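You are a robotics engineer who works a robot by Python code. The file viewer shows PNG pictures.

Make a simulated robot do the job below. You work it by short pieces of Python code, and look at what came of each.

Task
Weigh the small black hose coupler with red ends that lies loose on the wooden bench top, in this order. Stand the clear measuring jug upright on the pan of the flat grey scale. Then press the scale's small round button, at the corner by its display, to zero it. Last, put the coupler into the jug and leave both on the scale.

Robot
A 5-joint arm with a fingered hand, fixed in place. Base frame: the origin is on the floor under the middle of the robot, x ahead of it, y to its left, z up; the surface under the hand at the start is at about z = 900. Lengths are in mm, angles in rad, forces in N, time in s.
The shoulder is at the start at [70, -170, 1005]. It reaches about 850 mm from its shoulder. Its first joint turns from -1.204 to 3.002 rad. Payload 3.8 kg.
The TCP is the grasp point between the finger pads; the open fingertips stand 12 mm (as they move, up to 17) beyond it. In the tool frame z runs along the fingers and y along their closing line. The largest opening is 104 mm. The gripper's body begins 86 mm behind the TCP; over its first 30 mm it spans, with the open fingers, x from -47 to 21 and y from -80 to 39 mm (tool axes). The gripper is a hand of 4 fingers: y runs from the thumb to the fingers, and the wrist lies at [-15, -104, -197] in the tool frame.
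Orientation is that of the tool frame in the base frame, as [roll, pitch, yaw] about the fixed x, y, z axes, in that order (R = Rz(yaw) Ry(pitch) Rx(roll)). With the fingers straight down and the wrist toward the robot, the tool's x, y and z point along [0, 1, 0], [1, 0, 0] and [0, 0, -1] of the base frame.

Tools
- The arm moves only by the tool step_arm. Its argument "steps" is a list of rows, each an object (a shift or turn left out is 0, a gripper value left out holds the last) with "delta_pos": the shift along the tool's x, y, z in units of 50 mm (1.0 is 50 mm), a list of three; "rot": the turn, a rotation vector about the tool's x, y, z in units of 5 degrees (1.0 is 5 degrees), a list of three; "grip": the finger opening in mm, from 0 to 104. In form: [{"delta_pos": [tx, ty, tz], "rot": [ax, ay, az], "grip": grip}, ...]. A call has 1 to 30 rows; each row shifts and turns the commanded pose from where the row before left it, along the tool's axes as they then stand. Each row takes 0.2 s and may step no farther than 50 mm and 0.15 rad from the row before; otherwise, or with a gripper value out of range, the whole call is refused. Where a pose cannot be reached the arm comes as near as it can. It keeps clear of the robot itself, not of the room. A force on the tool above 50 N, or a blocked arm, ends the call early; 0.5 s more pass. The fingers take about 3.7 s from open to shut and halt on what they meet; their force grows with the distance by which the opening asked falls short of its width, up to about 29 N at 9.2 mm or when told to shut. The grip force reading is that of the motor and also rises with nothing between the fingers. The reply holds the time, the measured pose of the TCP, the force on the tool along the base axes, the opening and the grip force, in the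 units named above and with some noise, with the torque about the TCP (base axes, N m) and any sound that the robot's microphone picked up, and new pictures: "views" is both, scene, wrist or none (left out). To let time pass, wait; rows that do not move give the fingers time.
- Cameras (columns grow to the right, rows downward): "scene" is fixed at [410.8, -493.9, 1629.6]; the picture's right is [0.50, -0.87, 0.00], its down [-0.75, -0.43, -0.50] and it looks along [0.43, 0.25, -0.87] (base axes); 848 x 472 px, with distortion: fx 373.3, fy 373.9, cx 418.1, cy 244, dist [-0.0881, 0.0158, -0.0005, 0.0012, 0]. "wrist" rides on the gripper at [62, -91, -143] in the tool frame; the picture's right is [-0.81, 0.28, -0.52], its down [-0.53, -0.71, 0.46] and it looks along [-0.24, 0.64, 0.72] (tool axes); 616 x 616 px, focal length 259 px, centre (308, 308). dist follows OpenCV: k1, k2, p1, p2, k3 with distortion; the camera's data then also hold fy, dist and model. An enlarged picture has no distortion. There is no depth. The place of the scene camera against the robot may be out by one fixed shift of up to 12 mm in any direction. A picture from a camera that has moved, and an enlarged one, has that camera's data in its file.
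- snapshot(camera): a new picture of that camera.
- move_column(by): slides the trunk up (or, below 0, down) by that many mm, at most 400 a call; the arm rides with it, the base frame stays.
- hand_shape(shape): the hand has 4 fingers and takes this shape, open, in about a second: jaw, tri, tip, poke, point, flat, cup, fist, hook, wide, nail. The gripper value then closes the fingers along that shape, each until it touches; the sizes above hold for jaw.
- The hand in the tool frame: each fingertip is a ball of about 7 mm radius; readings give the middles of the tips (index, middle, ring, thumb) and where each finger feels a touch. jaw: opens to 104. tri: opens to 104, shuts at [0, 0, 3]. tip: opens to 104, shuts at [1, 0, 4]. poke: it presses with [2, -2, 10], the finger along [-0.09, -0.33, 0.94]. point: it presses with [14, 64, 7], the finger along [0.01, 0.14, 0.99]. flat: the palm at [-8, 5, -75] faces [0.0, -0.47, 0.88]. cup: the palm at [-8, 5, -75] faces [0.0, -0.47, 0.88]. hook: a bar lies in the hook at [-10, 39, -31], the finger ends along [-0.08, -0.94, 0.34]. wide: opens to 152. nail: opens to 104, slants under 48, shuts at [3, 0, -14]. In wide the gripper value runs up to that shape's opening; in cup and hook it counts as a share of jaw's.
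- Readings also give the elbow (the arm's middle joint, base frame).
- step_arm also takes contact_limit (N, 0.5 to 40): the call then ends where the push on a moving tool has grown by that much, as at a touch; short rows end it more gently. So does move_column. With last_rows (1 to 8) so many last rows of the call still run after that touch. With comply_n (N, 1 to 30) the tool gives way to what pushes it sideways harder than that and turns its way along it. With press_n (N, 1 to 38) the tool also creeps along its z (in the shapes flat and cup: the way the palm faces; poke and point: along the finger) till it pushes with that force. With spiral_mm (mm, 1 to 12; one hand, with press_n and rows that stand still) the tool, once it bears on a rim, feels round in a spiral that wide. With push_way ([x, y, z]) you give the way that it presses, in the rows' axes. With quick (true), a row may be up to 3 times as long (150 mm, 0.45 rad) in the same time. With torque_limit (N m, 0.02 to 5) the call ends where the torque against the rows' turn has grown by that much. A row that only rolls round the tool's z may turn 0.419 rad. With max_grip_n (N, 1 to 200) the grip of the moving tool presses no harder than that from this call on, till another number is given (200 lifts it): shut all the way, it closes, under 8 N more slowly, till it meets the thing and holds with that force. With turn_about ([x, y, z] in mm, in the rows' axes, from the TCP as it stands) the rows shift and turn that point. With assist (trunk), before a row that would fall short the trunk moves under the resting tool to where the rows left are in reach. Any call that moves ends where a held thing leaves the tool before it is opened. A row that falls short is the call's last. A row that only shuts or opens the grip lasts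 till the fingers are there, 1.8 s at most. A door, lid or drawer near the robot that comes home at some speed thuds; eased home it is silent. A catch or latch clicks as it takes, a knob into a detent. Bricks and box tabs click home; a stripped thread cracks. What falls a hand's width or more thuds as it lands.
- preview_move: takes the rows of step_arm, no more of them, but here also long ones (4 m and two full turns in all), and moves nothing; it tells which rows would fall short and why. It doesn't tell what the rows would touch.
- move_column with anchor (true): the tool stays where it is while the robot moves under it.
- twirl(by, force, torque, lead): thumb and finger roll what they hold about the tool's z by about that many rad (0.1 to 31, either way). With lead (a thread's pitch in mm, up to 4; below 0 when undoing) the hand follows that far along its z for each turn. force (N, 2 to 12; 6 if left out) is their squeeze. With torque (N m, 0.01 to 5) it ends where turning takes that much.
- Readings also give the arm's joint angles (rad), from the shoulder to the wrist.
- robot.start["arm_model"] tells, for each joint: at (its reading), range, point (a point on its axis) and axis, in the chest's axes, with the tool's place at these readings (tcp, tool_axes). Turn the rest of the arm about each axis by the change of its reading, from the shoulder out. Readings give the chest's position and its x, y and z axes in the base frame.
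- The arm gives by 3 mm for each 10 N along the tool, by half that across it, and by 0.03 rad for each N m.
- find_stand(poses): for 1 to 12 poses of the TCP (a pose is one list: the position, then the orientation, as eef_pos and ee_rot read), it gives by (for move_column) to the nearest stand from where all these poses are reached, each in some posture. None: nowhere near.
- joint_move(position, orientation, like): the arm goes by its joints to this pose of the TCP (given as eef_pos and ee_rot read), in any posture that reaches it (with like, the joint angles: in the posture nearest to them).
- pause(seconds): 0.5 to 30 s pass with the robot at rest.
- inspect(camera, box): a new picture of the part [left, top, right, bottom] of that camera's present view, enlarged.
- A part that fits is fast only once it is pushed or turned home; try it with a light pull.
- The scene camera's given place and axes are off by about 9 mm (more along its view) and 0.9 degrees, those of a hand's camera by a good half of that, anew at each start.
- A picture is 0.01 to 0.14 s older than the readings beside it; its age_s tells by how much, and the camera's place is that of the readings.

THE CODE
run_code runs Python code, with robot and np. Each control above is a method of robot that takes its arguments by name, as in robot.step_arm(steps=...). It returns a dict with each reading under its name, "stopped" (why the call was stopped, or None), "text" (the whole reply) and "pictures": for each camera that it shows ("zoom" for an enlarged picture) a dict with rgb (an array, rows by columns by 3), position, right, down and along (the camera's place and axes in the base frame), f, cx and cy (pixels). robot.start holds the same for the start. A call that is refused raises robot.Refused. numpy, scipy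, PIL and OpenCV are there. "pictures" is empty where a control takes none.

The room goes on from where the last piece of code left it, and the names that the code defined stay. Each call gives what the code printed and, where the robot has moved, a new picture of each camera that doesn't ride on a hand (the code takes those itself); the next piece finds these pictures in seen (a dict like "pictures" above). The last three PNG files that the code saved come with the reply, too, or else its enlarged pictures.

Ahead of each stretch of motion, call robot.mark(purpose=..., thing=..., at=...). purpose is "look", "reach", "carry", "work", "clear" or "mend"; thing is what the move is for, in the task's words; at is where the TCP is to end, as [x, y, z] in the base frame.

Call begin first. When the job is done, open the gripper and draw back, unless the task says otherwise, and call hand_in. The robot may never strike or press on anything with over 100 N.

Request:
begin()

```text
The code runs in /workdir/runs/start0.
t: 0.0
eef_pos: [587.8, -114.8, 1270.9]
ee_rot: [3.141, 0.0, 1.57]
ft_force: [-0.3, -0.8, -0.2]
torque: [0.02, -0.01, 0.01]
opening: 103.8
grip_force: 0.1
shape: jaw
fingertips: [[6.1, 58.2, 3.1], [-11.2, 58.8, 4.0], [-27.5, 60.0, 0.4], [0.0, -58.9, 1.8]]
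joint angles: [2.213, -0.065, 0.0, 0.438, 0.0, -2.005, 0.065]
elbow: [323.8, -147.0, 1230.1]
trunk travel left (down, up): [-457.0, 483.0]
chest position: [-0.4, 0.5, 1003.1]
chest axes: [[1.0, 0.0002, -0.0001], [-0.0002, 1.0, 0.0001], [0.0001, -0.0001, 1.0]]
at 0 s; pictures: scene
```

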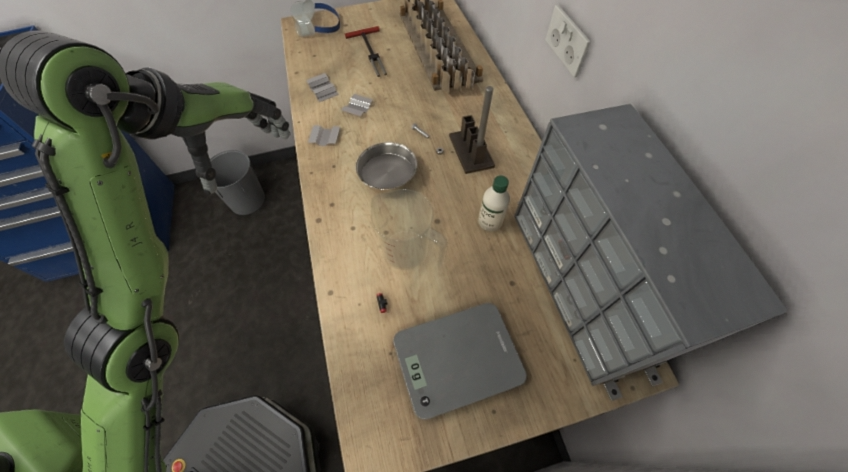

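```python
import pprint
from PIL import Image
s=robot.start
for k,v in s.items():
    if k not in ('pictures',): print(k, v)
for k,v in s['pictures'].items():
    print(k,{a:b for a,b in v.items() if a!='rgb'})
def sv(p,name):
    Image.fromarray(np.asarray(p['rgb']).astype(np.uint8)).save(name)
z1=robot.inspect(camera='scene',box=[340,170,480,290]); print(z1['text'])
z2=robot.inspect(camera='scene',box=[380,290,540,430])
w=robot.snapshot(camera='wrist')
print({a:b for a,b in z1['pictures']['zoom'].items() if a!='rgb'}, z1['pictures']['zoom']['rgb'].shape)
sv(z1['pictures']['zoom'],'a.png');sv(z2['pictures']['zoom'],'b.png');sv(w['pictures']['wrist'],'c.png')
print({a:b for a,b in w['pictures']['wrist'].items() if a!='rgb'})
```

```text
stopped None
text t: 0.0
eef_pos: [587.8, -114.8, 1270.9]
ee_rot: [3.141, 0.0, 1.57]
ft_force: [-0.3, -0.8, -0.2]
torque: [0.02, -0.01, 0.01]
opening: 103.8
grip_force: 0.1
shape: jaw
fingertips: [[6.1, 58.2, 3.1], [-11.2, 58.8, 4.0], [-27.5, 60.0, 0.4], [0.0, -58.9, 1.8]]
joint angles: [2.213, -0.065, 0.0, 0.438, 0.0, -2.005, 0.065]
elbow: [323.8, -147.0, 1230.1]
trunk travel left (down, up): [-457.0, 483.0]
chest position: [-0.4, 0.5, 1003.1]
chest axes: [[1.0, 0.0002, -0.0001], [-0.0002, 1.0, 0.0001], [0.0001, -0.0001, 1.0]]
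t 0.0
eef_pos [587.8, -114.8, 1270.9]
ee_rot [3.141, 0.0, 1.57]
ft_force [-0.3, -0.8, -0.2]
torque [0.02, -0.01, 0.01]
opening 103.8
grip_force 0.1
shape jaw
fingertips [[6.1, 58.2, 3.1], [-11.2, 58.8, 4.0], [-27.5, 60.0, 0.4], [0.0, -58.9, 1.8]]
joint angles [2.213, -0.065, 0.0, 0.438, 0.0, -2.005, 0.065]
elbow [323.8, -147.0, 1230.1]
trunk travel left (down, up) [-457.0, 483.0]
chest position [-0.4, 0.5, 1003.1]
chest axes [[1.0, 0.0002, -0.0001], [-0.0002, 1.0, 0.0001], [0.0001, -0.0001, 1.0]]
arm_model {'at': [2.21395, -0.06528, 0.0, 0.43738, 0.0, -2.00556, 0.06528], 'range': [[-1.15192, 2.96706], [-0.40143, 2.56563], [0.0, 0.0], [0.03491, 2.51327], [0.0, 0.0], [-2.00713, 2.00713], [-3.00197, 3.00197]], 'point': [[69.9, -100.3, 0.1], [69.9, -169.5, 0.1], [151.3, -162.8, 61.0], [323.3, -147.3, 227.0], [392.0, -141.1, 292.9], [482.5, -129.7, 462.8], [515.6, -129.7, 418.8]], 'axis': [[0.0, -1.0, 0.0001], [0.5997, -0.0001, -0.8002], [0.0, 0.0, 0.0], [0.0522, -0.9979, 0.0392], [0.0, 0.0, 0.0], [0.0522, -0.9979, 0.0392], [0.6018, 0.0001, -0.7986]], 'slides': [False, False, False, False, False, False, False], 'tcp': [586.9, -114.7, 265.5], 'tool_axes': [[-0.0001, 1.0, 0.0], [1.0, 0.0001, 0.0], [0.0, 0.0, -1.0]]}
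scene {'position': array([ 410.8, -493.9, 1629.6]), 'right': array([ 0.4962, -0.8682,  0.    ]), 'down': array([-0.7515, -0.4294, -0.5009]), 'along': array([ 0.4349,  0.2485, -0.8655]), 'f': 373.3, 'cx': 418.1, 'cy': 244.0, 'fy': 373.9, 'dist': array([-0.0881,  0.0158, -0.0005,  0.0012,  0.    ]), 'model': 'radial', 'age_s': 0.048}
wrist {'position': array([ 496.9,  -51.5, 1414.7]), 'right': array([ 0.275 , -0.81  ,  0.5179]), 'down': array([-0.7135, -0.5331, -0.4548]), 'along': array([ 0.6445, -0.2444, -0.7245]), 'f': 258.8, 'cx': 308.0, 'cy': 308.0, 'age_s': 0.031}
3.94 times; it has an f, cx and cy of its own
{'position': array([ 410.8, -493.9, 1629.6]), 'right': array([ 0.4962, -0.8682,  0.    ]), 'down': array([-0.7515, -0.4294, -0.5009]), 'along': array([ 0.4349,  0.2485, -0.8655]), 'f': 1471.0, 'cx': 456.5, 'cy': 293.2, 'age_s': 0.048} (475, 848, 3)
{'position': array([ 496.9,  -51.5, 1414.7]), 'right': array([ 0.275 , -0.81  ,  0.5179]), 'down': array([-0.7135, -0.5331, -0.4548]), 'along': array([ 0.6445, -0.2444, -0.7245]), 'f': 258.8, 'cx': 308.0, 'cy': 308.0, 'age_s': 0.031}
at 0 s; pictures: a.png, b.png, c.png
```

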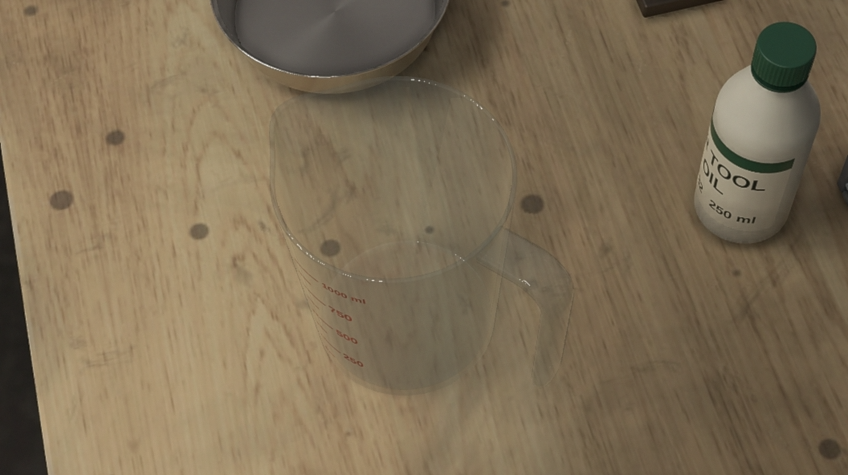

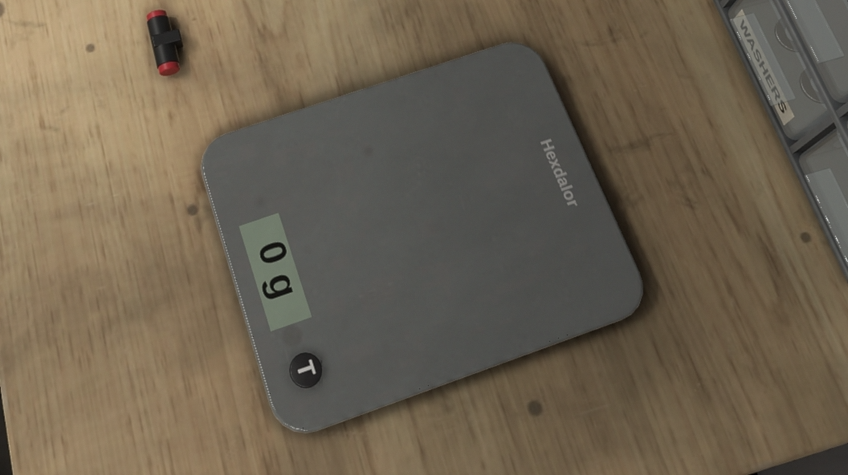

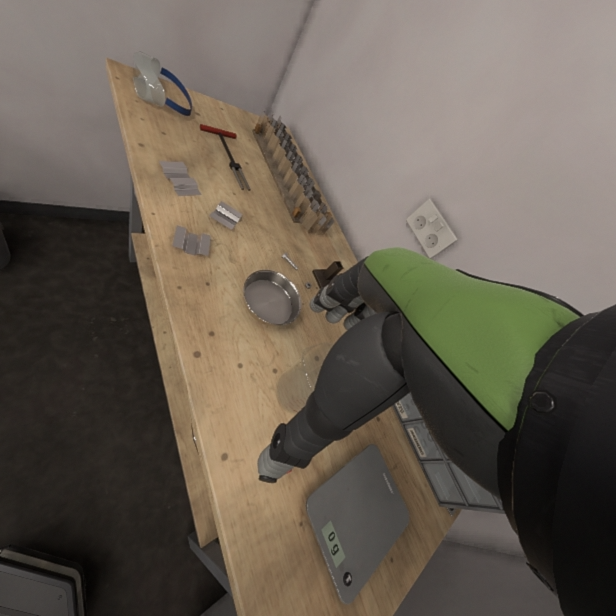

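```python
import cv2
from scipy.spatial.transform import Rotation as Rot
from scipy.optimize import least_squares
def ray(p,u,v):
    fy=p.get('fy',p['f'])
    if 'dist' in p:
        K=np.array([[p['f'],0,p['cx']],[0,fy,p['cy']],[0,0,1.]])
        x,y=cv2.undistortPoints(np.array([[[u,v]]],float),K,np.array(p['dist']))[0,0]
    else:
        x,y=(u-p['cx'])/p['f'],(v-p['cy'])/fy
    d=np.array(p['along'])+x*np.array(p['right'])+y*np.array(p['down'])
    return np.array(p['position']),d/np.linalg.norm(d)
def onz(p,u,v,z):
    o,d=ray(p,u,v); return o+d*(z-o[2])/d[2]
def proj(p,X):
    X=np.atleast_2d(X)-np.array(p['position'])
    c=np.stack([X@p['right'],X@p['down'],X@p['along']],1)
    fy=p.get('fy',p['f'])
    if 'dist' in p:
        K=np.array([[p['f'],0,p['cx']],[0,fy,p['cy']],[0,0,1.]])
        return cv2.projectPoints(c,np.zeros(3),np.zeros(3),K,np.array(p['dist']))[0][:,0]
    return np.stack([c[:,0]/c[:,2]*p['f']+p['cx'],c[:,1]/c[:,2]*fy+p['cy']],1)
def tri(*obs):
    A=np.zeros((3,3));b=np.zeros(3);R=[]
    for p,u,v in obs:
        o,d=ray(p,u,v);M=np.eye(3)-np.outer(d,d);A+=M;b+=M@o;R.append((o,M))
    X=np.linalg.solve(A,b)
    return X,[round(float(np.linalg.norm(M@(X-o))),1) for o,M in R]
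def zoom(cam,box,name=None):
    p=robot.inspect(camera=cam,box=box)['pictures']['zoom']
    if name: sv(p,name)
    return p
np.set_printoptions(precision=3,suppress=True)
SJ=z1['pictures']['zoom'];SS=z2['pictures']['zoom'];W0=w['pictures']['wrist'];S0=s['pictures']['scene']
WS=zoom('wrist',[270,435,440,610],'a.png')
WJ=zoom('wrist',[180,260,350,430],'b.png')
SC=zoom('scene',[350,275,420,330],'c.png')
```

```text
at 0 s; pictures: a.png, b.png, c.png
```

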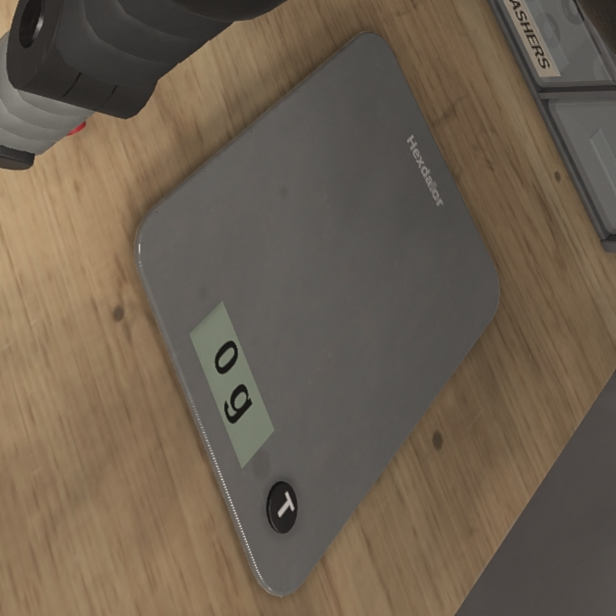

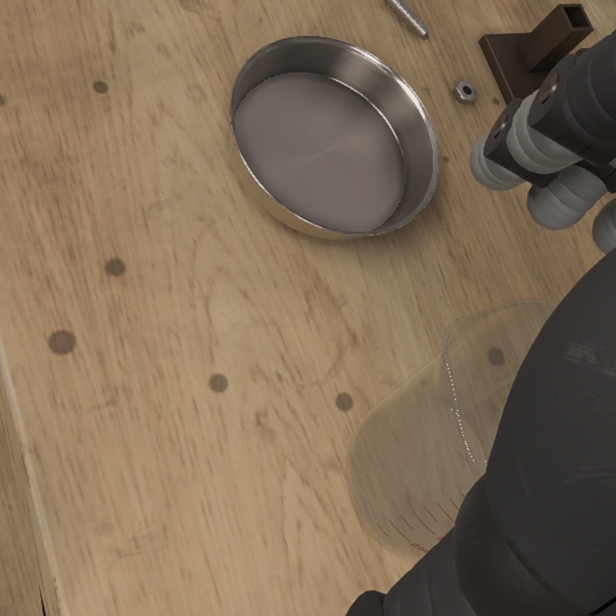

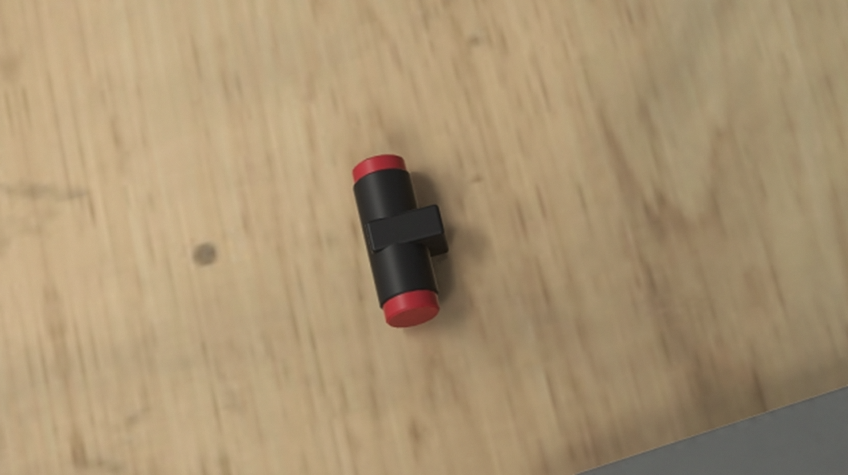

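```python
pairs={'k1':((SJ,115,138),(WJ,115,267)),'k2':((SJ,61.5,200),(WJ,62,342.5)),'k3':((SJ,199,231.5),(WJ,218.5,383)),'k4':((SJ,330.5,247.5),(WJ,344.5,402)),'k5':((SJ,532,204),(WJ,496,356.5)),
'k6':((SS,192,210.5),(WS,118.5,314)),'k7':((SS,535,408),(WS,437.5,440.5)),'k8':((SS,805.5,237.5),(WS,557,176)),'k9':((SJ,30,10.5),(WJ,100.5,87)),
'btn':((SS,306,369.5),(WS,283,506)),'d1':((SS,239,226),(WS,190,334)),'d2':((SS,279,213),(WS,223,302)),'d3':((SS,312,318),(WS,274,430)),'d4':((SS,272,331.5),(WS,242,468)),'spot':((SS,368,151),(WS,283,192))}
for k,v in pairs.items():
    print(k,*tri(*v), onz(*v[0],900), onz(*v[1],900))
```

```text
k1 [760.777 -49.375 896.423] [9.0, 9.0] [769.016 -49.164 900.   ] [749.034 -49.391 900.   ]
k2 [707.48  -48.508 897.163] [9.4, 9.4] [716.436 -48.631 900.   ] [696.341 -48.095 900.   ]
k3 [ 728.827 -133.527  899.166] [9.4, 9.4] [ 738.723 -132.344  900.   ] [ 718.269 -132.553  900.   ]
k4 [ 756.277 -207.347  901.085] [9.8, 9.8] [ 767.681 -205.295  900.   ] [ 745.95  -206.322  900.   ]
k5 [ 839.975 -295.558  902.623] [9.6, 9.6] [ 852.808 -292.982  900.   ] [ 830.218 -294.855  900.   ]
k6 [ 525.9   -359.276  904.146] [10.4, 10.4] [ 536.997 -360.018  900.   ] [ 515.868 -359.135  900.   ]
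k7 [ 527.252 -576.529  906.672] [11.1, 11.1] [ 539.547 -579.185  900.   ] [ 516.679 -579.601  900.   ]
k8 [ 686.692 -675.834  908.25 ] [10.8, 10.8] [ 701.644 -679.461  900.   ] [ 678.125 -680.4    900.   ]
k9 [789.225   6.025 975.122] [7.0, 7.0] [823.82   58.821 900.   ] [849.023  17.743 900.   ]
btn [ 481.16  -460.091  924.302] [10.6, 10.6] [ 494.437 -460.937  900.   ] [ 469.562 -477.294  900.   ]
d1 [ 528.449 -390.555  922.918] [10.4, 10.4] [ 543.061 -388.714  900.   ] [ 519.205 -403.438  900.   ]
d2 [ 545.768 -406.794  922.918] [10.6, 10.6] [ 561.234 -405.359  900.   ] [ 537.065 -420.241  900.   ]
d3 [ 505.915 -450.313  922.317] [10.5, 10.5] [ 519.702 -450.708  900.   ] [ 495.62  -465.312  900.   ]
d4 [ 488.865 -434.545  922.194] [10.7, 10.7] [ 502.245 -434.644  900.   ] [ 477.623 -448.795  900.   ]
spot [ 602.828 -434.68   922.048] [10.5, 10.5] [ 620.044 -433.734  900.   ] [ 596.462 -448.418  900.   ]
at 0 s; pictures: none, as the robot has not moved
```

```python
SH=zoom('scene',[170,80,320,200])
def pose(r):
    return np.array(r['eef_pos']),Rot.from_euler('xyz',r['ee_rot']).as_matrix()
P0,R0=pose(s)
tips=P0+np.array(s['fingertips'])@R0.T
def draw(p,pts,name,col=(255,0,0),r=3,enh=False,lines=()):
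    im=np.ascontiguousarray(np.asarray(p['rgb']).astype(np.uint8)).copy()
    for q in proj(p,pts) if len(pts) else []:
        cv2.circle(im,(int(round(q[0])),int(round(q[1]))),r,col,1)
    for L in lines:
        cv2.polylines(im,[np.round(proj(p,L)*16).astype(np.int32)],False,(0,255,255),1,cv2.LINE_AA,4)
    Image.fromarray(im).save(name)
draw(SH,tips,'a.png')
WH=zoom('wrist',[210,260,450,500])
draw(WH,tips,'b.png')
SJ2=zoom('scene',[360,180,460,280])
im=np.asarray(SJ2['rgb']).astype(float)
g=im[...,2]/(im[...,0]+1)
g=cv2.GaussianBlur(g,(0,0),1)
g=np.clip((g-0.58)/(0.85-0.58),0,1)*255
Image.fromarray(np.vstack([im,np.dstack([g]*3)]).astype(np.uint8)).save('c.png')
print(proj(SH,tips),proj(WH,tips))
```

```text
[[505.005 205.288]
 [542.701 222.646]
 [575.873 228.943]
 [277.601 425.038]] [[286.211  95.353]
 [326.455 123.614]
 [371.415 142.027]
 [179.302 485.019]]
at 0 s; pictures: a.png, b.png, c.png
```

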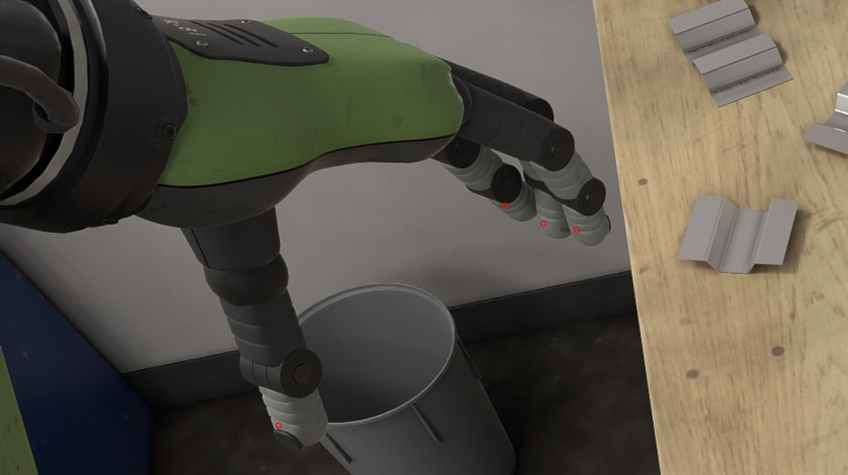

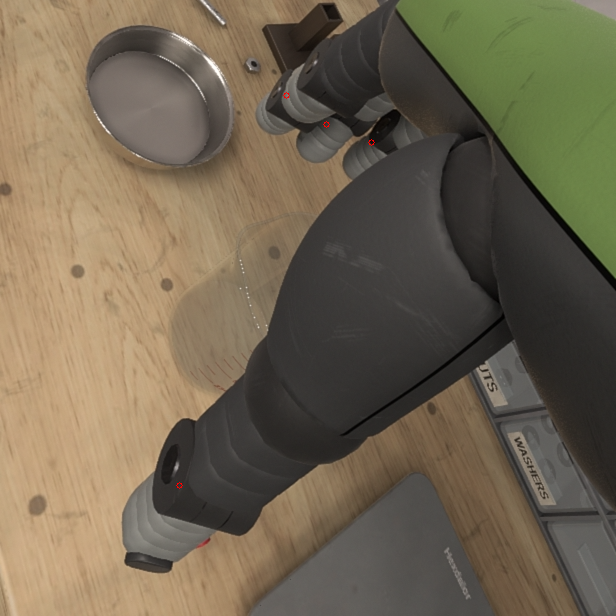

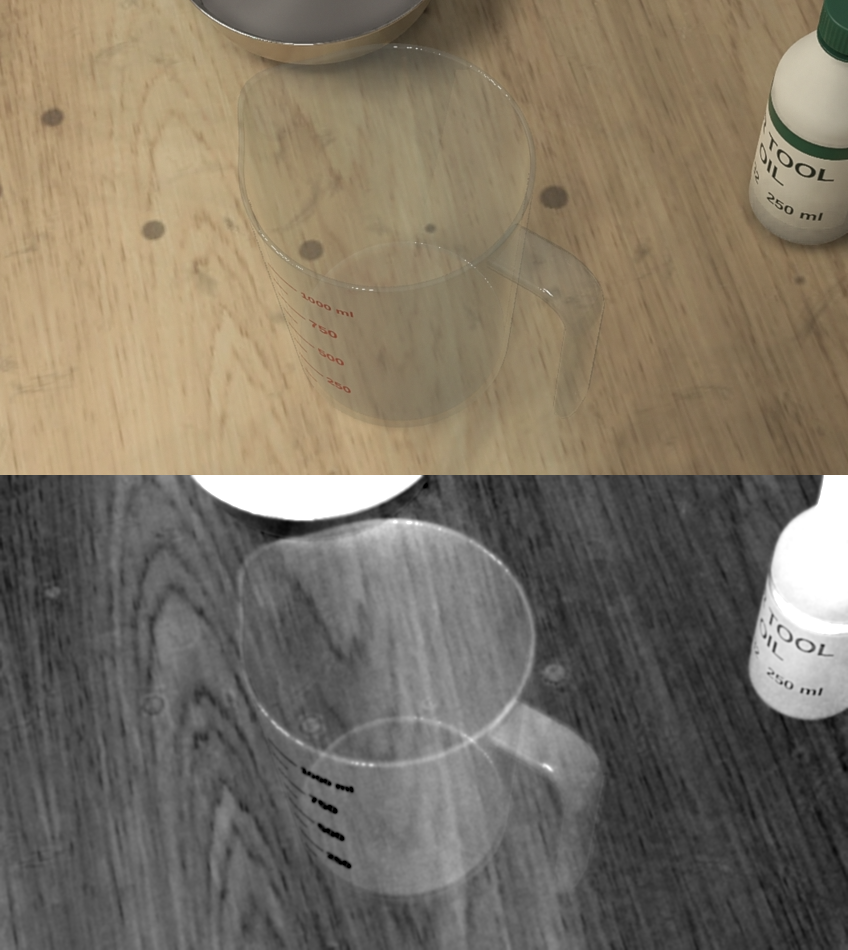

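```python
T1=zoom('scene',[190,105,300,200]);T2=zoom('wrist',[290,270,380,360]);T3=zoom('wrist',[230,410,320,500])
draw(T1,tips,'a.png');draw(T2,tips,'b.png');draw(T3,tips,'c.png')
AM=s['arm_model'];JI=[0,1,3,5,6]
def fk(q,chest=np.array([0,0,1003.1]),full=False):
    R=np.eye(3);t=np.zeros(3);pts=[]
    for i in range(7):
        p=np.array(AM['point'][i]);a=np.array(AM['axis'][i])
        pts.append(R@p+t+chest)
        if np.linalg.norm(a)<.5: continue
        Ri=Rot.from_rotvec(a/np.linalg.norm(a)*(q[i]-AM['at'][i])).as_matrix()
        t=t+R@(p-Ri@p);R=R@Ri
    P=R@np.array(AM['tcp'])+t+chest;RR=R@np.array(AM['tool_axes']).T
    return (P,RR,np.array(pts)) if full else (P,RR)
print(fk(s['joint angles'],np.array(s['chest position']),True))
# jug fit, raw scene camera
rim=[(400,45),(450,53),(500,85),(527,122),(535,160),(526,205),(500,243),(470,265),(420,285),(365,290),(320,281),(280,255),(255,225)]
base=[(415,242),(370,249),(330,273),(465,258),(493,287),(400,424),(360,418),(450,411),(485,385),(505,345)]
def jf(x):
    return [np.linalg.norm(onz(SJ2,*p,x[2])[:2]-x[:2])-x[3] for p in rim]+[np.linalg.norm(onz(SJ2,*p,902)[:2]-x[:2])-x[4] for p in base]
r=least_squares(jf,[700,-260,1050,60,50]);print(r.x,r.fun)
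for n,p in dict(spout=(250,82),h1=(522,227),h2=(488,260),h3=(583,258),h4=(550,295)).items(): print(n,onz(SJ2,*p,r.x[2]-(0 if n=='spout' else 10)))
```

```text
(array([ 586.846, -114.357, 1268.338]), array([[-0.,  1.,  0.],
       [ 1.,  0.,  0.],
       [ 0.,  0., -1.]]), array([[  69.5  ,  -99.8  , 1003.2  ],
       [  69.5  , -169.   , 1003.2  ],
       [ 150.959, -162.328, 1064.024],
       [ 323.12 , -146.895, 1229.863],
       [ 391.843, -140.722, 1295.741],
       [ 482.402, -129.374, 1465.614],
       [ 515.512, -129.37 , 1421.621]]))
[ 749.151 -266.312 1041.382   59.618   49.063] [-0.013  0.806 -0.217 -0.253 -0.764 -1.02  -0.935 -1.166 -0.521  0.764
  1.75   0.939  0.632  0.731 -1.235 -2.506  1.629  1.21  -0.27  -0.156
 -0.63   0.186  1.043]
spout [ 755.045 -195.689 1041.382]
h1 [ 754.282 -324.958 1031.382]
h2 [ 734.005 -320.725 1031.382]
h3 [ 753.511 -352.981 1031.382]
h4 [ 732.042 -349.691 1031.382]
at 0 s; pictures: a.png, b.png, c.png
```

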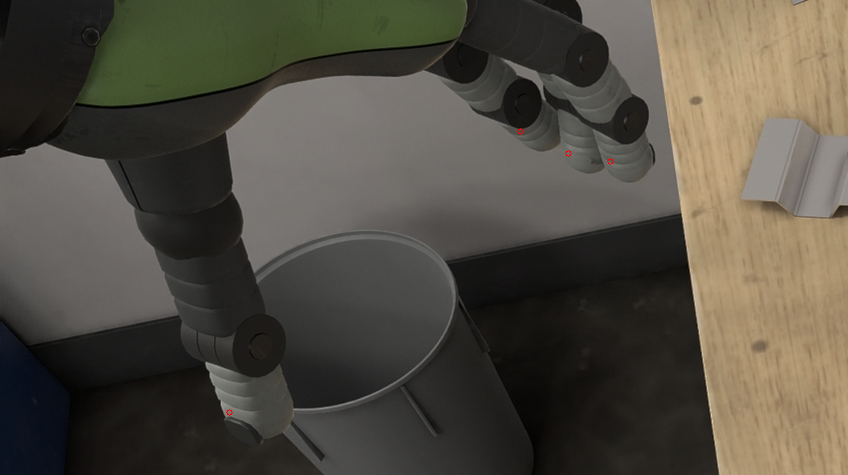

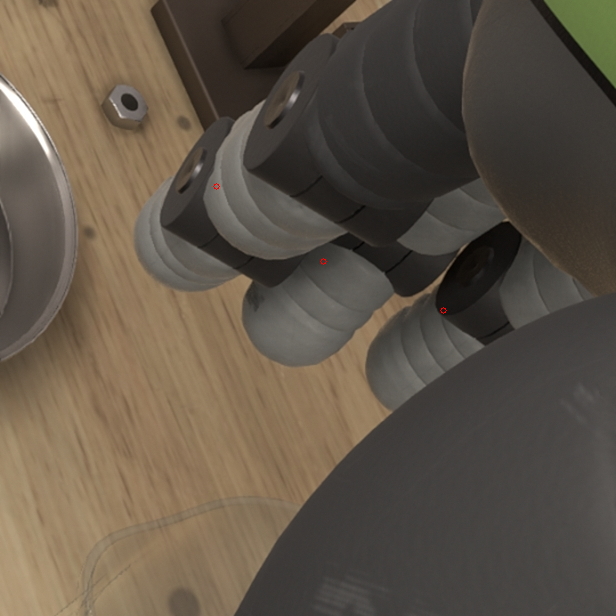

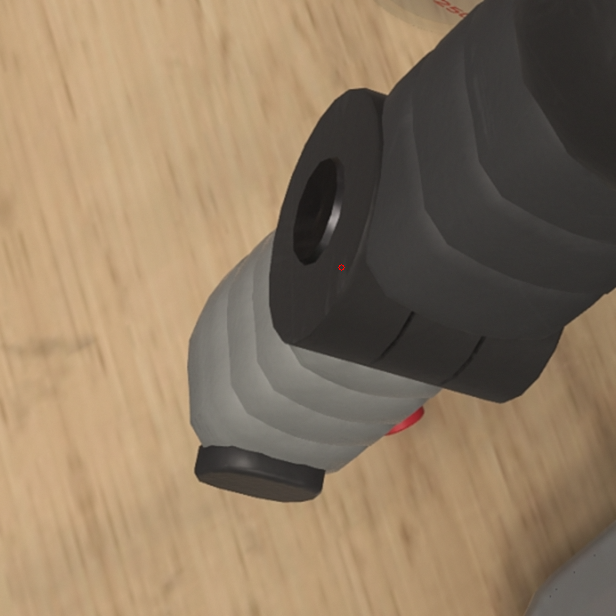

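```python
for p in (W0,WS,WJ,WH,T2,T3): p['tool']=(P0,R0)
CAL=np.zeros(12)
def cor(p,c=None):
    c=CAL if c is None else c
    q=dict(p)
    if 'tool' in p:
        Rt=p['tool'][1];dp=Rt@c[6:9];dR=Rot.from_rotvec(Rt@c[9:12]).as_matrix()
    else:
        dp=c[0:3];dR=Rot.from_rotvec(c[3:6]).as_matrix()
    q['position']=np.array(p['position'])+dp
    for k in('right','down','along'): q[k]=dR@np.array(p[k])
    return q
known=[(T1,540,131,tips[0]),(T1,585,151,tips[1]),(T1,629,160,tips[2]),(T1,258,412,tips[3]),(T2,190,236,tips[0]),(T2,297,312,tips[1]),(T2,421,365,tips[2]),(T3,285,375,tips[3])]
obs={k:list(v) for k,v in pairs.items() if k!='k9'}
def BA(zprior=(900,5)):
    global CAL,PT,ZT
    names=list(obs)
    x0=np.concatenate([CAL,[900]]+[tri(*[(cor(p),u,v) for p,u,v in obs[k]])[0] for k in names])
    def res(x):
        c=x[:12];r=list(c[0:3]/9)+list(c[3:6]/0.011)+list(c[6:9]/4.5)+list(c[9:12]/0.007)+[(x[12]-zprior[0])/zprior[1]]
        for p,u,v,X in known:
            q=cor(p,c);d=(X-q['position'])@q['along']
            r+=list((proj(q,X)[0]-[u,v])*d/q['f']/1.2)
        for i,k in enumerate(names):
            X=x[13+3*i:16+3*i]
            if k[0]=='k': r.append((X[2]-x[12])/0.2)
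            for p,u,v in obs[k]:
                q=cor(p,c);d=(X-q['position'])@q['along']
                r+=list((proj(q,X)[0]-[u,v])*d/q['f']/0.6)
        return np.array(r)
    r=least_squares(res,x0,x_scale='jac')
    CAL=r.x[:12];ZT=r.x[12];PT={k:r.x[13+3*i:16+3*i] for i,k in enumerate(names)}
    cov=np.linalg.inv(r.jac.T@r.jac);sd=np.sqrt(np.diag(cov))
    print('cal',CAL,'ZT',ZT,sd[12],'cost',r.cost,len(r.fun)-len(r.x),'max',np.abs(r.fun).max())
    for i,k in enumerate(names): print(k,PT[k],sd[13+3*i:16+3*i])
BA()
def jugfit():
    c=cor(SJ2)
    def jf(x):
        return [np.linalg.norm(onz(c,*p,x[2])[:2]-x[:2])-x[3] for p in rim]+[np.linalg.norm(onz(c,*p,ZT+2)[:2]-x[:2])-x[4] for p in base]
    return least_squares(jf,[700,-260,1050,60,50]).x
print(jugfit())
print('coupler',onz(cor(SC),378,168,ZT+8),onz(cor(SC),412,310,ZT+8))
for p in [(195,143),(535,33),(655,305),(283,445)]: print(onz(cor(SS),*p,PT['spot'][2]))
```

```text
cal [-0.899 -0.097  7.396  0.002  0.016 -0.002 -0.672  7.13  -1.901 -0.003
  0.    -0.003] ZT 903.2776534004176 3.1230729834282265 cost 4.803045068718228 38 max 1.5843691872346175
k1 [757.265 -49.114 903.272] [2.303 1.638 3.132]
k2 [704.82  -47.983 903.271] [2.028 1.562 3.132]
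k3 [ 726.839 -132.137  903.279] [2.104 1.455 3.128]
k4 [ 754.991 -205.58   903.291] [2.298 1.594 3.125]
k5 [ 839.208 -293.731  903.294] [2.944 2.078 3.125]
k6 [ 525.361 -358.63   903.271] [1.958 2.239 3.12 ]
k7 [ 527.068 -578.476  903.271] [2.71  3.716 3.129]
k8 [ 688.384 -678.802  903.278] [3.378 4.48  3.137]
btn [ 480.533 -460.724  922.167] [2.288 2.922 3.024]
d1 [ 528.079 -390.177  921.711] [2.005 2.408 2.966]
d2 [ 545.5   -406.486  921.615] [2.048 2.489 2.972]
d3 [ 505.491 -450.689  920.309] [2.224 2.823 3.02 ]
d4 [ 488.237 -434.836  920.381] [2.195 2.747 3.013]
spot [ 602.96  -434.37   920.513] [2.175 2.624 3.001]
[ 737.355 -267.045 1047.045   59.113   48.548]
coupler [ 616.727 -276.115  911.278] [ 590.413 -302.435  911.278]
[ 556.913 -342.678  920.513]
[ 719.533 -490.375  920.513]
[ 605.222 -613.287  920.513]
[ 442.222 -467.996  920.513]
at 0 s; pictures: none, as the robot has not moved
```

```python
LO=np.array([AM['range'][i][0] for i in JI]);HI=np.array([AM['range'][i][1] for i in JI])
def q7(q5):
    q=np.zeros(7);q[JI]=q5;return q
def ikz(P,zdir,h,q0=None,ax=np.array([0,0,1.]),off=np.zeros(3)):
    q0=np.array([1.2,-0.1,1.0,-1.4,0.]) if q0 is None else np.clip(q0,LO+1e-4,HI-1e-4)
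    def f(q):
        p,R=fk(q7(q),np.array([0,0,h]))
        return np.concatenate([p+R@off-P,200*(R@ax-zdir)])
    r=least_squares(f,q0,bounds=(LO,HI))
    p,R=fk(q7(r.x),np.array([0,0,h]))
    return r.x,p,R,np.linalg.norm(r.fun)
def yaw(R): return np.degrees(np.arctan2(R[1,1],R[0,1]))
DN=np.array([0,0,-1.])
for n,P in dict(jug=(740,-262,1015),scale=(590,-470,1035),coup=(570,-303,912),over=(590,-470,1100)).items():
    for h in (900,1003,1100,1200,1300,1400,1480):
        q,p,R,e=ikz(np.array(P,float),DN,h)
        print(n,h,q,'yaw %.1f err %.1f'%(yaw(R),e),fk(q7(q),np.array([0,0,h]),True)[2][3])
```

```text
jug 900 [ 1.98   0.157  0.207 -1.471 -0.086] yaw -4.6 err 18.2 [ 365.841 -222.67  1060.659]
jug 1003 [ 1.623  0.159  0.657 -1.634 -0.013] yaw -8.5 err 0.0 [ 403.2   -223.144 1050.205]
jug 1100 [ 1.333  0.162  0.946 -1.637  0.064] yaw -12.0 err 0.0 [ 402.539 -224.366 1049.85 ]
jug 1200 [ 1.117  0.162  1.037 -1.517  0.118] yaw -13.8 err 0.0 [ 384.102 -224.306 1079.863]
jug 1300 [ 0.966  0.157  0.984 -1.315  0.148] yaw -14.2 err 0.0 [ 362.594 -222.525 1133.663]
jug 1400 [ 0.902  0.147  0.758 -1.025  0.151] yaw -13.5 err 0.0 [ 351.874 -219.071 1215.125]
jug 1480 [ 1.036  0.136  0.193 -0.579  0.116] yaw -12.0 err 4.2 [ 374.445 -215.673 1334.144]
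scale 900 [ 1.863  0.52   0.736 -1.931 -0.24 ] yaw -17.7 err 0.0 [ 343.475 -338.285 1013.48 ]
scale 1003 [ 1.443  0.562  1.192 -2.007  0.106] yaw -36.8 err 5.7 [ 358.693 -350.423  995.956]
scale 1100 [ 1.14   0.588  1.406 -2.004  0.396] yaw -49.7 err 0.0 [ 338.9   -357.985 1009.017]
scale 1200 [ 0.89   0.59   1.471 -1.9    0.621] yaw -57.2 err 0.0 [ 307.907 -358.289 1045.521]
scale 1300 [ 0.69   0.569  1.443 -1.719  0.762] yaw -59.4 err 0.0 [ 274.912 -352.363 1098.324]
scale 1400 [ 0.547  0.531  1.324 -1.456  0.803] yaw -56.6 err 0.0 [ 247.371 -341.491 1165.355]
scale 1480 [ 0.488  0.491  1.144 -1.188  0.764] yaw -51.5 err 0.0 [ 236.495 -329.554 1229.48 ]
coup 900 [ 1.156  0.316  1.718 -2.007  0.128] yaw -20.9 err 76.0 [ 377.167 -275.056  797.005]
coup 1003 [ 0.883  0.331  1.887 -2.007  0.267] yaw -25.4 err 46.2 [ 336.792 -279.731  821.991]
coup 1100 [ 0.709  0.332  1.904 -2.007  0.402] yaw -31.0 err 7.9 [ 301.46  -280.027  875.722]
coup 1200 [ 0.502  0.322  1.855 -1.79   0.48 ] yaw -31.7 err 0.0 [ 250.731 -277.084  931.945]
coup 1300 [ 0.341  0.299  1.714 -1.48   0.48 ] yaw -28.5 err 0.0 [ 206.158 -269.659 1004.156]
coup 1400 [ 0.266  0.264  1.464 -1.139  0.432] yaw -24.3 err 0.0 [ 184.595 -258.147 1091.608]
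coup 1480 [ 0.284  0.231  1.16  -0.839  0.374] yaw -21.2 err 0.0 [ 190.793 -247.184 1171.02 ]
over 900 [ 2.162  0.504  0.343 -1.774 -0.422] yaw -5.9 err 18.5 [ 300.307 -333.576 1090.309]
over 1003 [ 1.676  0.537  0.98  -1.997 -0.089] yaw -26.6 err 0.0 [ 356.916 -343.298 1063.119]
over 1100 [ 1.336  0.573  1.277 -2.007  0.203] yaw -41.4 err 5.5 [ 354.361 -353.472 1062.404]
over 1200 [ 1.047  0.592  1.441 -1.976  0.482] yaw -52.9 err 0.0 [ 328.76  -358.879 1084.726]
over 1300 [ 0.814  0.584  1.471 -1.845  0.681] yaw -58.6 err 0.0 [ 296.223 -356.85  1127.297]
over 1400 [ 0.633  0.557  1.412 -1.636  0.788] yaw -59.0 err 0.0 [ 264.211 -349.076 1185.209]
over 1480 [ 0.531  0.524  1.297 -1.41   0.8  ] yaw -55.8 err 0.0 [ 244.309 -339.472 1241.62 ]
at 0 s; pictures: none, as the robot has not moved
```

```python
def ontool(p,u,v,P,R,x):
    o,d=ray(cor(p),u,v);o=R.T@(o-P);d=R.T@d
    return o+d*(x-o[0])/d[0]
for n,(u,v,x) in dict(thIP=(260,346,-9),thMP=(190,225,0),thbase=(168,150,0),ringDIP=(630,120,-35),ringPIP=(586,59,-38),idxDIP=(522,103,-1),idxPIP=(462,62,0)).items(): print(n,ontool(T1,u,v,P0,R0,x))
c=cor(S0)
print('cab',onz(c,518,222,ZT),onz(c,592,384,ZT),'top',onz(c,553,119,1180),onz(c,686,347,1180),'bottle',onz(c,490,220,ZT),'bowl',onz(c,387,166,ZT+35))
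CUR=s
def state(r=None):
    r=CUR if r is None else r
    P,R=pose(r);return P,R,np.array(r['joint angles'])[JI],r['chest position'][2]
def rows_from(poses,grips=None,start=None):
    P,R=pose(CUR) if start is None else start
    out=[]
    for i,(Pn,Rn) in enumerate(poses):
        d=R.T@(Pn-P);a=Rot.from_matrix(R.T@Rn).as_rotvec()
        assert np.linalg.norm(d)<=50 and np.linalg.norm(a)<=0.15,(i,d,a)
        row={'delta_pos':[float(x) for x in d/50],'rot':[float(x) for x in np.degrees(a)/5]}
        if grips is not None and grips[i] is not None: row['grip']=float(grips[i])
        out.append(row);P,R=Pn,Rn
    return out
def ease(n):
    t=np.arange(1,n+1)/n;return 0.5-0.5*np.cos(np.pi*t)
def bez(pts,t):
    pts=[np.array(p,float) for p in pts]
    while len(pts)>1: pts=[a*(1-t)+b*t for a,b in zip(pts,pts[1:])]
    return pts[0]
def unit(v): v=np.array(v,float);return v/np.linalg.norm(v)
def path(Ps,Zs,h=None,ax=np.array([0,0,1.]),off=np.zeros(3),q=None):
    _,_,qq,hh=state();h=hh if h is None else h;q=qq if q is None else q
    out=[];E=[]
    for P,Z in zip(Ps,Zs):
        q,p,R,e=ikz(P,unit(Z),h,q,ax,off);out.append((P-R@off,R));E.append(round(float(e),1))
    print('err',E,'q',q,'yaw',yaw(R))
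    return out
def do(r):
    global CUR
    CUR=r;print(r['text'])
    for k,p in r.get('pictures',{}).items():
        if k=='wrist': p['tool']=pose(r)
    return r
def wz(box,name=None):
    p=zoom('wrist',box,name);p['tool']=pose(CUR);return p
ZG=unit([np.sin(0.06)*np.cos(-0.15),np.sin(0.06)*np.sin(-0.15),-np.cos(0.06)])
tt=ease(11)
pp=path([bez([P0,(725,-250,1190),(737,-262,1095)],t) for t in tt],[DN*(1-t)+ZG*t for t in tt])
print(robot.preview_move(steps=rows_from(pp))['text'])
```

```text
thIP [ -9.    -50.951 -21.537]
thMP [  0.    -43.303 -52.881]
thbase [  0.    -36.744 -71.381]
ringDIP [-35.     60.589 -17.165]
ringPIP [-38.     53.307 -45.291]
idxDIP [ -1.     52.817 -14.39 ]
idxPIP [  0.     42.388 -36.517]
cab [ 930.191 -459.076  903.278] [ 661.173 -723.423  903.278] top [ 966.564 -446.161 1180.   ] [ 666.594 -731.372 1180.   ] bottle [ 902.979 -399.475  903.278] bowl [ 900.456 -120.188  938.278]
err [0.0, 0.3, 2.8, 5.9, 8.6, 9.9, 9.3, 7.0, 3.9, 1.3, 0.3] q [ 1.949  0.158  0.208 -1.448 -0.096] yaw -4.205098897480654
would fall short: row 5 (row 5: the arm is stretched; short by 32.0 mm and 0.017 rad; another posture of the arm reaches the last pose; with assist the robot looks for a place from which the rows are in reach)
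fingertips at the last pose, as now bent (base frame): [[795.0, -260.0, 1094.0], [794.0, -277.0, 1093.0], [793.0, -294.0, 1098.0], [678.0, -258.0, 1088.0]]
at 0 s; pictures: scene
```

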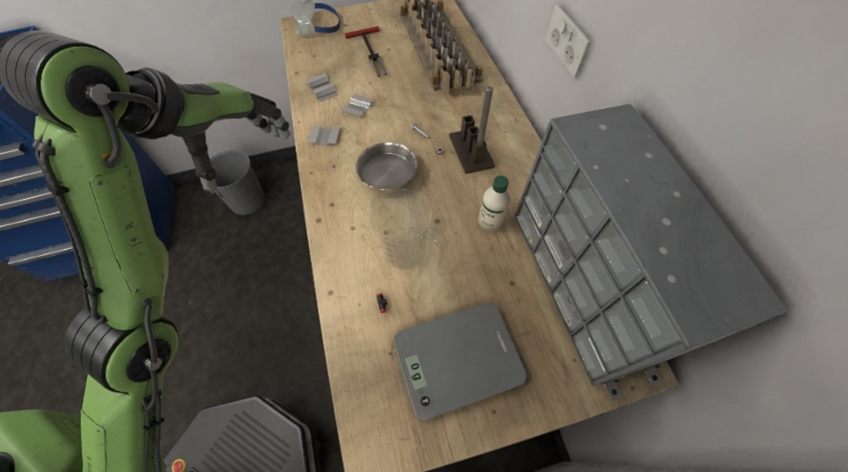

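```python
def two(p1,uv1,p2,uv2,hw):
    def f(x):
        return np.concatenate([(proj(cor(p1),P0+R0@(x-[hw,0,0]))[0]-uv1)*500/p1['f'],(proj(cor(p2),P0+R0@(x+[hw,0,0]))[0]-uv2)*180/p2['f']])
    r=least_squares(f,[0,0,0.]);return r.x,r.fun
print('idxDIP',two(T1,(522,103),T2,(192,170),7.5))
print('idxPIP',two(T1,(462,62),T2,(285,98),8))
print('ringDIP',two(T1,(630,120),T2,(478,268),7.5))
print('thIP',two(T1,(260,346),T3,(319,210),9))
qg,p,Rg,e=ikz(np.array([735,-266,1078.]),ZG,1003.1);print(qg,e,yaw(Rg))
def jpath(q1,n,h=None):
    P,R,q0,hh=state();h=hh if h is None else h
    ch=np.array([0,0,h]);p0,r0=fk(q7(q0),ch);dP=P-p0;dR=Rot.from_matrix(R@r0.T).as_rotvec()
    out=[]
    for t in ease(n):
        p,r=fk(q7(q0+(q1-q0)*t),ch);out.append((p+dP*(1-t),Rot.from_rotvec(dR*(1-t)).as_matrix()@r))
    return out
pp=jpath(qg,11);print(np.array([p for p,_ in pp]))
print(robot.preview_move(steps=rows_from(pp))['text'])
```

```text
idxDIP (array([  7.143,  52.694, -13.321]), array([-0.133,  0.691,  0.31 , -0.723]))
idxPIP (array([  8.599,  42.965, -36.316]), array([ 0.063, -0.412, -0.166,  0.4  ]))
ringDIP (array([-28.359,  59.971, -18.082]), array([ 0.003, -0.019, -0.009,  0.021]))
thIP (array([  1.63 , -52.019, -19.53 ]), array([-1.032,  1.606,  0.691, -1.143]))
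[ 1.775  0.163  0.535 -1.602 -0.054] 2.159020076854431e-12 -6.819090854177854
[[ 591.817 -117.413 1267.749]
 [ 603.342 -125.152 1258.329]
 [ 620.876 -137.69  1242.831]
 [ 642.184 -154.401 1221.814]
 [ 664.687 -174.273 1196.44 ]
 [ 685.944 -195.877 1168.575]
 [ 704.09  -217.424 1140.663]
 [ 718.092 -236.936 1115.402]
 [ 727.712 -252.501 1095.326]
 [ 733.22  -262.535 1082.438]
 [ 735.    -266.    1078.   ]]
every row is in reach
fingertips at the last pose, as now bent (base frame): [[793.0, -267.0, 1078.0], [792.0, -284.0, 1077.0], [789.0, -301.0, 1081.0], [676.0, -259.0, 1072.0]]
at 0 s; pictures: scene
```

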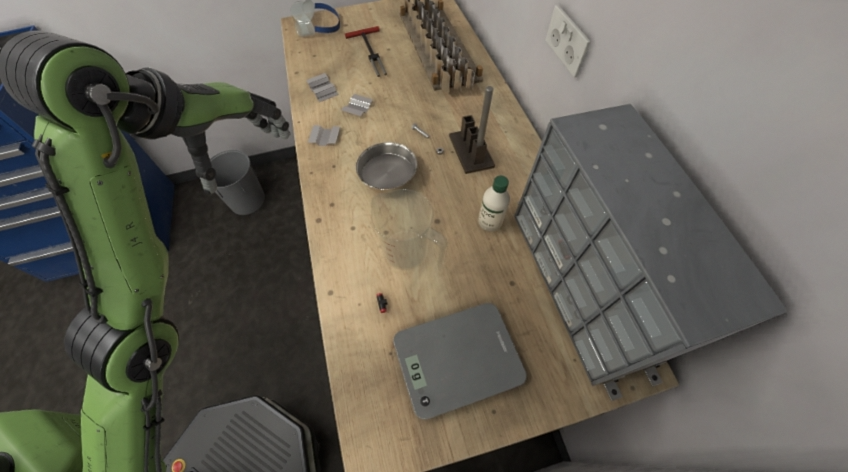

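```python
robot.mark(purpose='reach',thing='clear measuring jug',at=[737,-261,1030])
do(robot.hand_shape(shape='wide'))
qg,p,Rg,e=ikz(np.array([735,-261,1078.]),ZG,state()[3])
pp=jpath(qg,11)
r1=do(robot.step_arm(steps=rows_from(pp),views='both'))
print(pp[-1][0],Rot.from_matrix(pp[-1][1]).as_euler('xyz'))
W1=r1['pictures']['wrist'];sv(W1,'a.png')
Z=zoom('scene',[290,110,480,290],'b.png')
```

```text
t: 0.9
eef_pos: [587.8, -115.0, 1270.9]
ee_rot: [3.141, 0.0, 1.57]
ft_force: [0.5, -0.3, -0.7]
torque: [-0.01, -0.03, 0.01]
opening: 150.6
grip_force: 0.0
shape: wide
fingertips: [[5.9, 83.0, -13.0], [-11.0, 82.3, -11.9], [-28.7, 82.6, -15.7], [-0.3, -82.8, -14.0]]
joint angles: [2.213, -0.065, 0.0, 0.438, 0.0, -2.005, 0.065]
elbow: [323.8, -147.0, 1230.1]
trunk travel left (down, up): [-457.0, 483.0]
chest position: [-0.4, 0.5, 1003.1]
chest axes: [[1.0, -0.0001, -0.0001], [0.0001, 1.0, 0.0001], [0.0001, -0.0001, 1.0]]
t: 3.5
eef_pos: [735.1, -260.8, 1076.8]
ee_rot: [3.087, 0.006, 1.458]
ft_force: [-0.8, 0.5, 0.0]
torque: [0.03, 0.03, 0.0]
opening: 151.6
grip_force: 0.0
shape: wide
fingertips: [[6.3, 83.0, -13.8], [-10.6, 83.2, -12.9], [-28.1, 83.0, -17.2], [-0.5, -82.3, -15.3]]
joint angles: [1.763, 0.155, 0.0, 0.557, 0.0, -1.614, -0.054]
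elbow: [391.2, -222.7, 1095.6]
joints allow a turn about the tool's z of: [0.0, 0.0]
trunk travel left (down, up): [-457.0, 483.0]
chest position: [-0.4, 0.4, 1003.1]
chest axes: [[1.0, 0.0, -0.0001], [0.0, 1.0, 0.0002], [0.0001, -0.0002, 1.0]]
[ 735. -261. 1078.] [3.082 0.002 1.456]
at 4 s; pictures: scene, a.png, b.png
```

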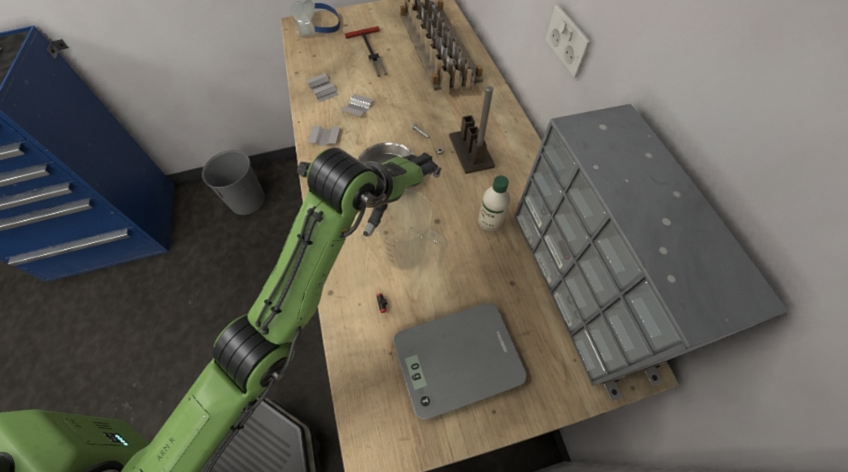

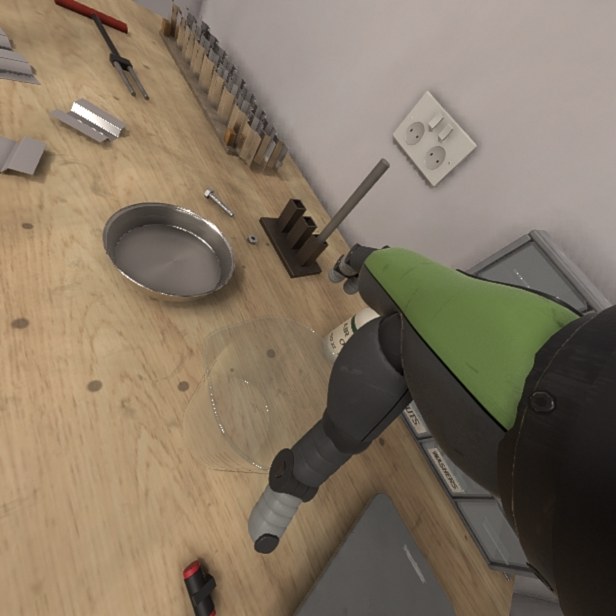

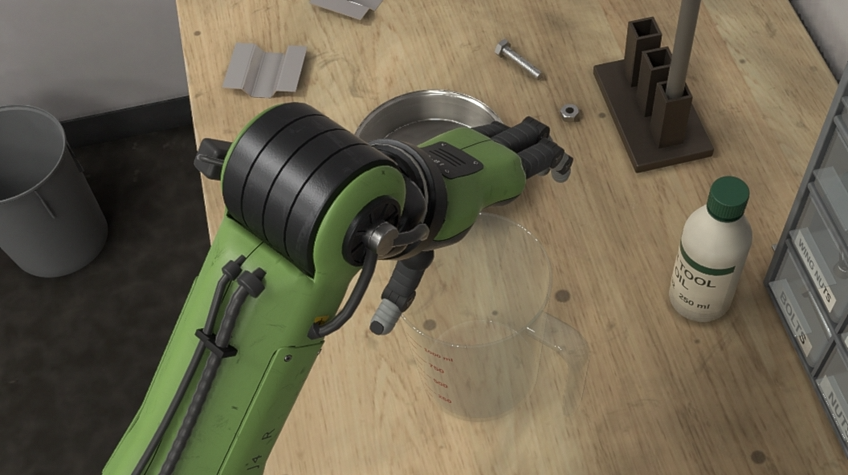

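```python
def blob(p,u,v,rad):
    im=np.asarray(p['rgb']).astype(float)[...,0]
    for _ in range(3):
        x0,y0=int(round(u))-rad,int(round(v))-rad
        a=cv2.GaussianBlur(im,(0,0),0.8)[y0:y0+2*rad+1,x0:x0+2*rad+1]
        m=(a<(np.median(a)+a.min())/2).astype(np.uint8)
        n,l,st,ce=cv2.connectedComponentsWithStats(m);k=1+np.argmax(st[1:,4])
        u,v=ce[k]+[x0,y0]
    return float(u),float(v)
def addknots(W,names):
    for k in names:
        u,v=proj(cor(W),PT[k])[0]
        if not(18<u<598 and 18<v<598): print(k,'out');continue
        z=wz([int(max(0,u-50)),int(max(0,v-50)),int(min(616,u+50)),int(min(616,v+50))])
        u0,v0=proj(cor(z),PT[k])[0];u1,v1=blob(z,u0,v0,70)
        print(k,(u,v),u1-u0,v1-v0);obs[k].append((z,u1,v1))
addknots(W1,['k1','k3','k4','k5'])
BA()
J=jugfit();print(J)
def circ(c,z,r): a=np.linspace(0,2*np.pi,80);return np.stack([c[0]+r*np.cos(a),c[1]+r*np.sin(a),z+0*a],1)
WJ1=wz([160,300,360,500],'b.png')
draw(cor(WJ1),[],'a.png',lines=[circ(J,J[2],J[3]),circ(J,ZT,J[4])])
WC1=wz([150,520,250,616],'c.png')
```

```text
k1 (np.float64(19.19181488423078), np.float64(321.83115838352415)) 6.534553135651308 10.19848689452698
k3 (np.float64(94.11684212201311), np.float64(384.61082013814894)) 3.0318536942418177 8.668272909297343
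k4 (np.float64(183.4801012358323), np.float64(384.8742417965275)) -0.24301294705782084 8.674464825008329
k5 (np.float64(271.05333116145215), np.float64(352.4136874872712)) 0.17462742824795896 7.485190243263105
cal [-1.841 -0.572  8.33   0.003  0.019 -0.006 -0.154  7.603 -2.759 -0.
  0.002  0.001] ZT 901.8911827256442 1.5887326204501115 cost 5.8714395317603225 46 max 1.6895732310460807
k1 [757.112 -49.06  901.88 ] [1.379 1.252 1.593]
k2 [704.515 -47.598 901.886] [1.419 1.19  1.598]
k3 [ 726.222 -132.113  901.893] [1.179 1.021 1.596]
k4 [ 753.987 -205.803  901.904] [1.086 0.93  1.597]
k5 [ 837.9   -294.535  901.899] [1.169 0.953 1.598]
k6 [ 523.332 -358.513  901.897] [0.981 1.565 1.593]
k7 [ 524.187 -578.917  901.894] [1.161 2.27  1.6  ]
k8 [ 685.442 -679.831  901.88 ] [1.688 2.175 1.611]
btn [ 478.027 -460.64   921.295] [0.987 2.004 1.801]
d1 [ 525.964 -390.104  920.752] [0.957 1.647 1.787]
d2 [ 543.367 -406.517  920.599] [0.965 1.648 1.796]
d3 [ 503.083 -450.673  919.369] [0.982 1.899 1.806]
d4 [ 485.845 -434.719  919.5  ] [0.976 1.899 1.797]
spot [ 600.864 -434.681  919.32 ] [1.032 1.586 1.835]
[ 736.272 -267.624 1046.326   59.208   48.584]
at 4 s; pictures: b.png, a.png, c.png
```

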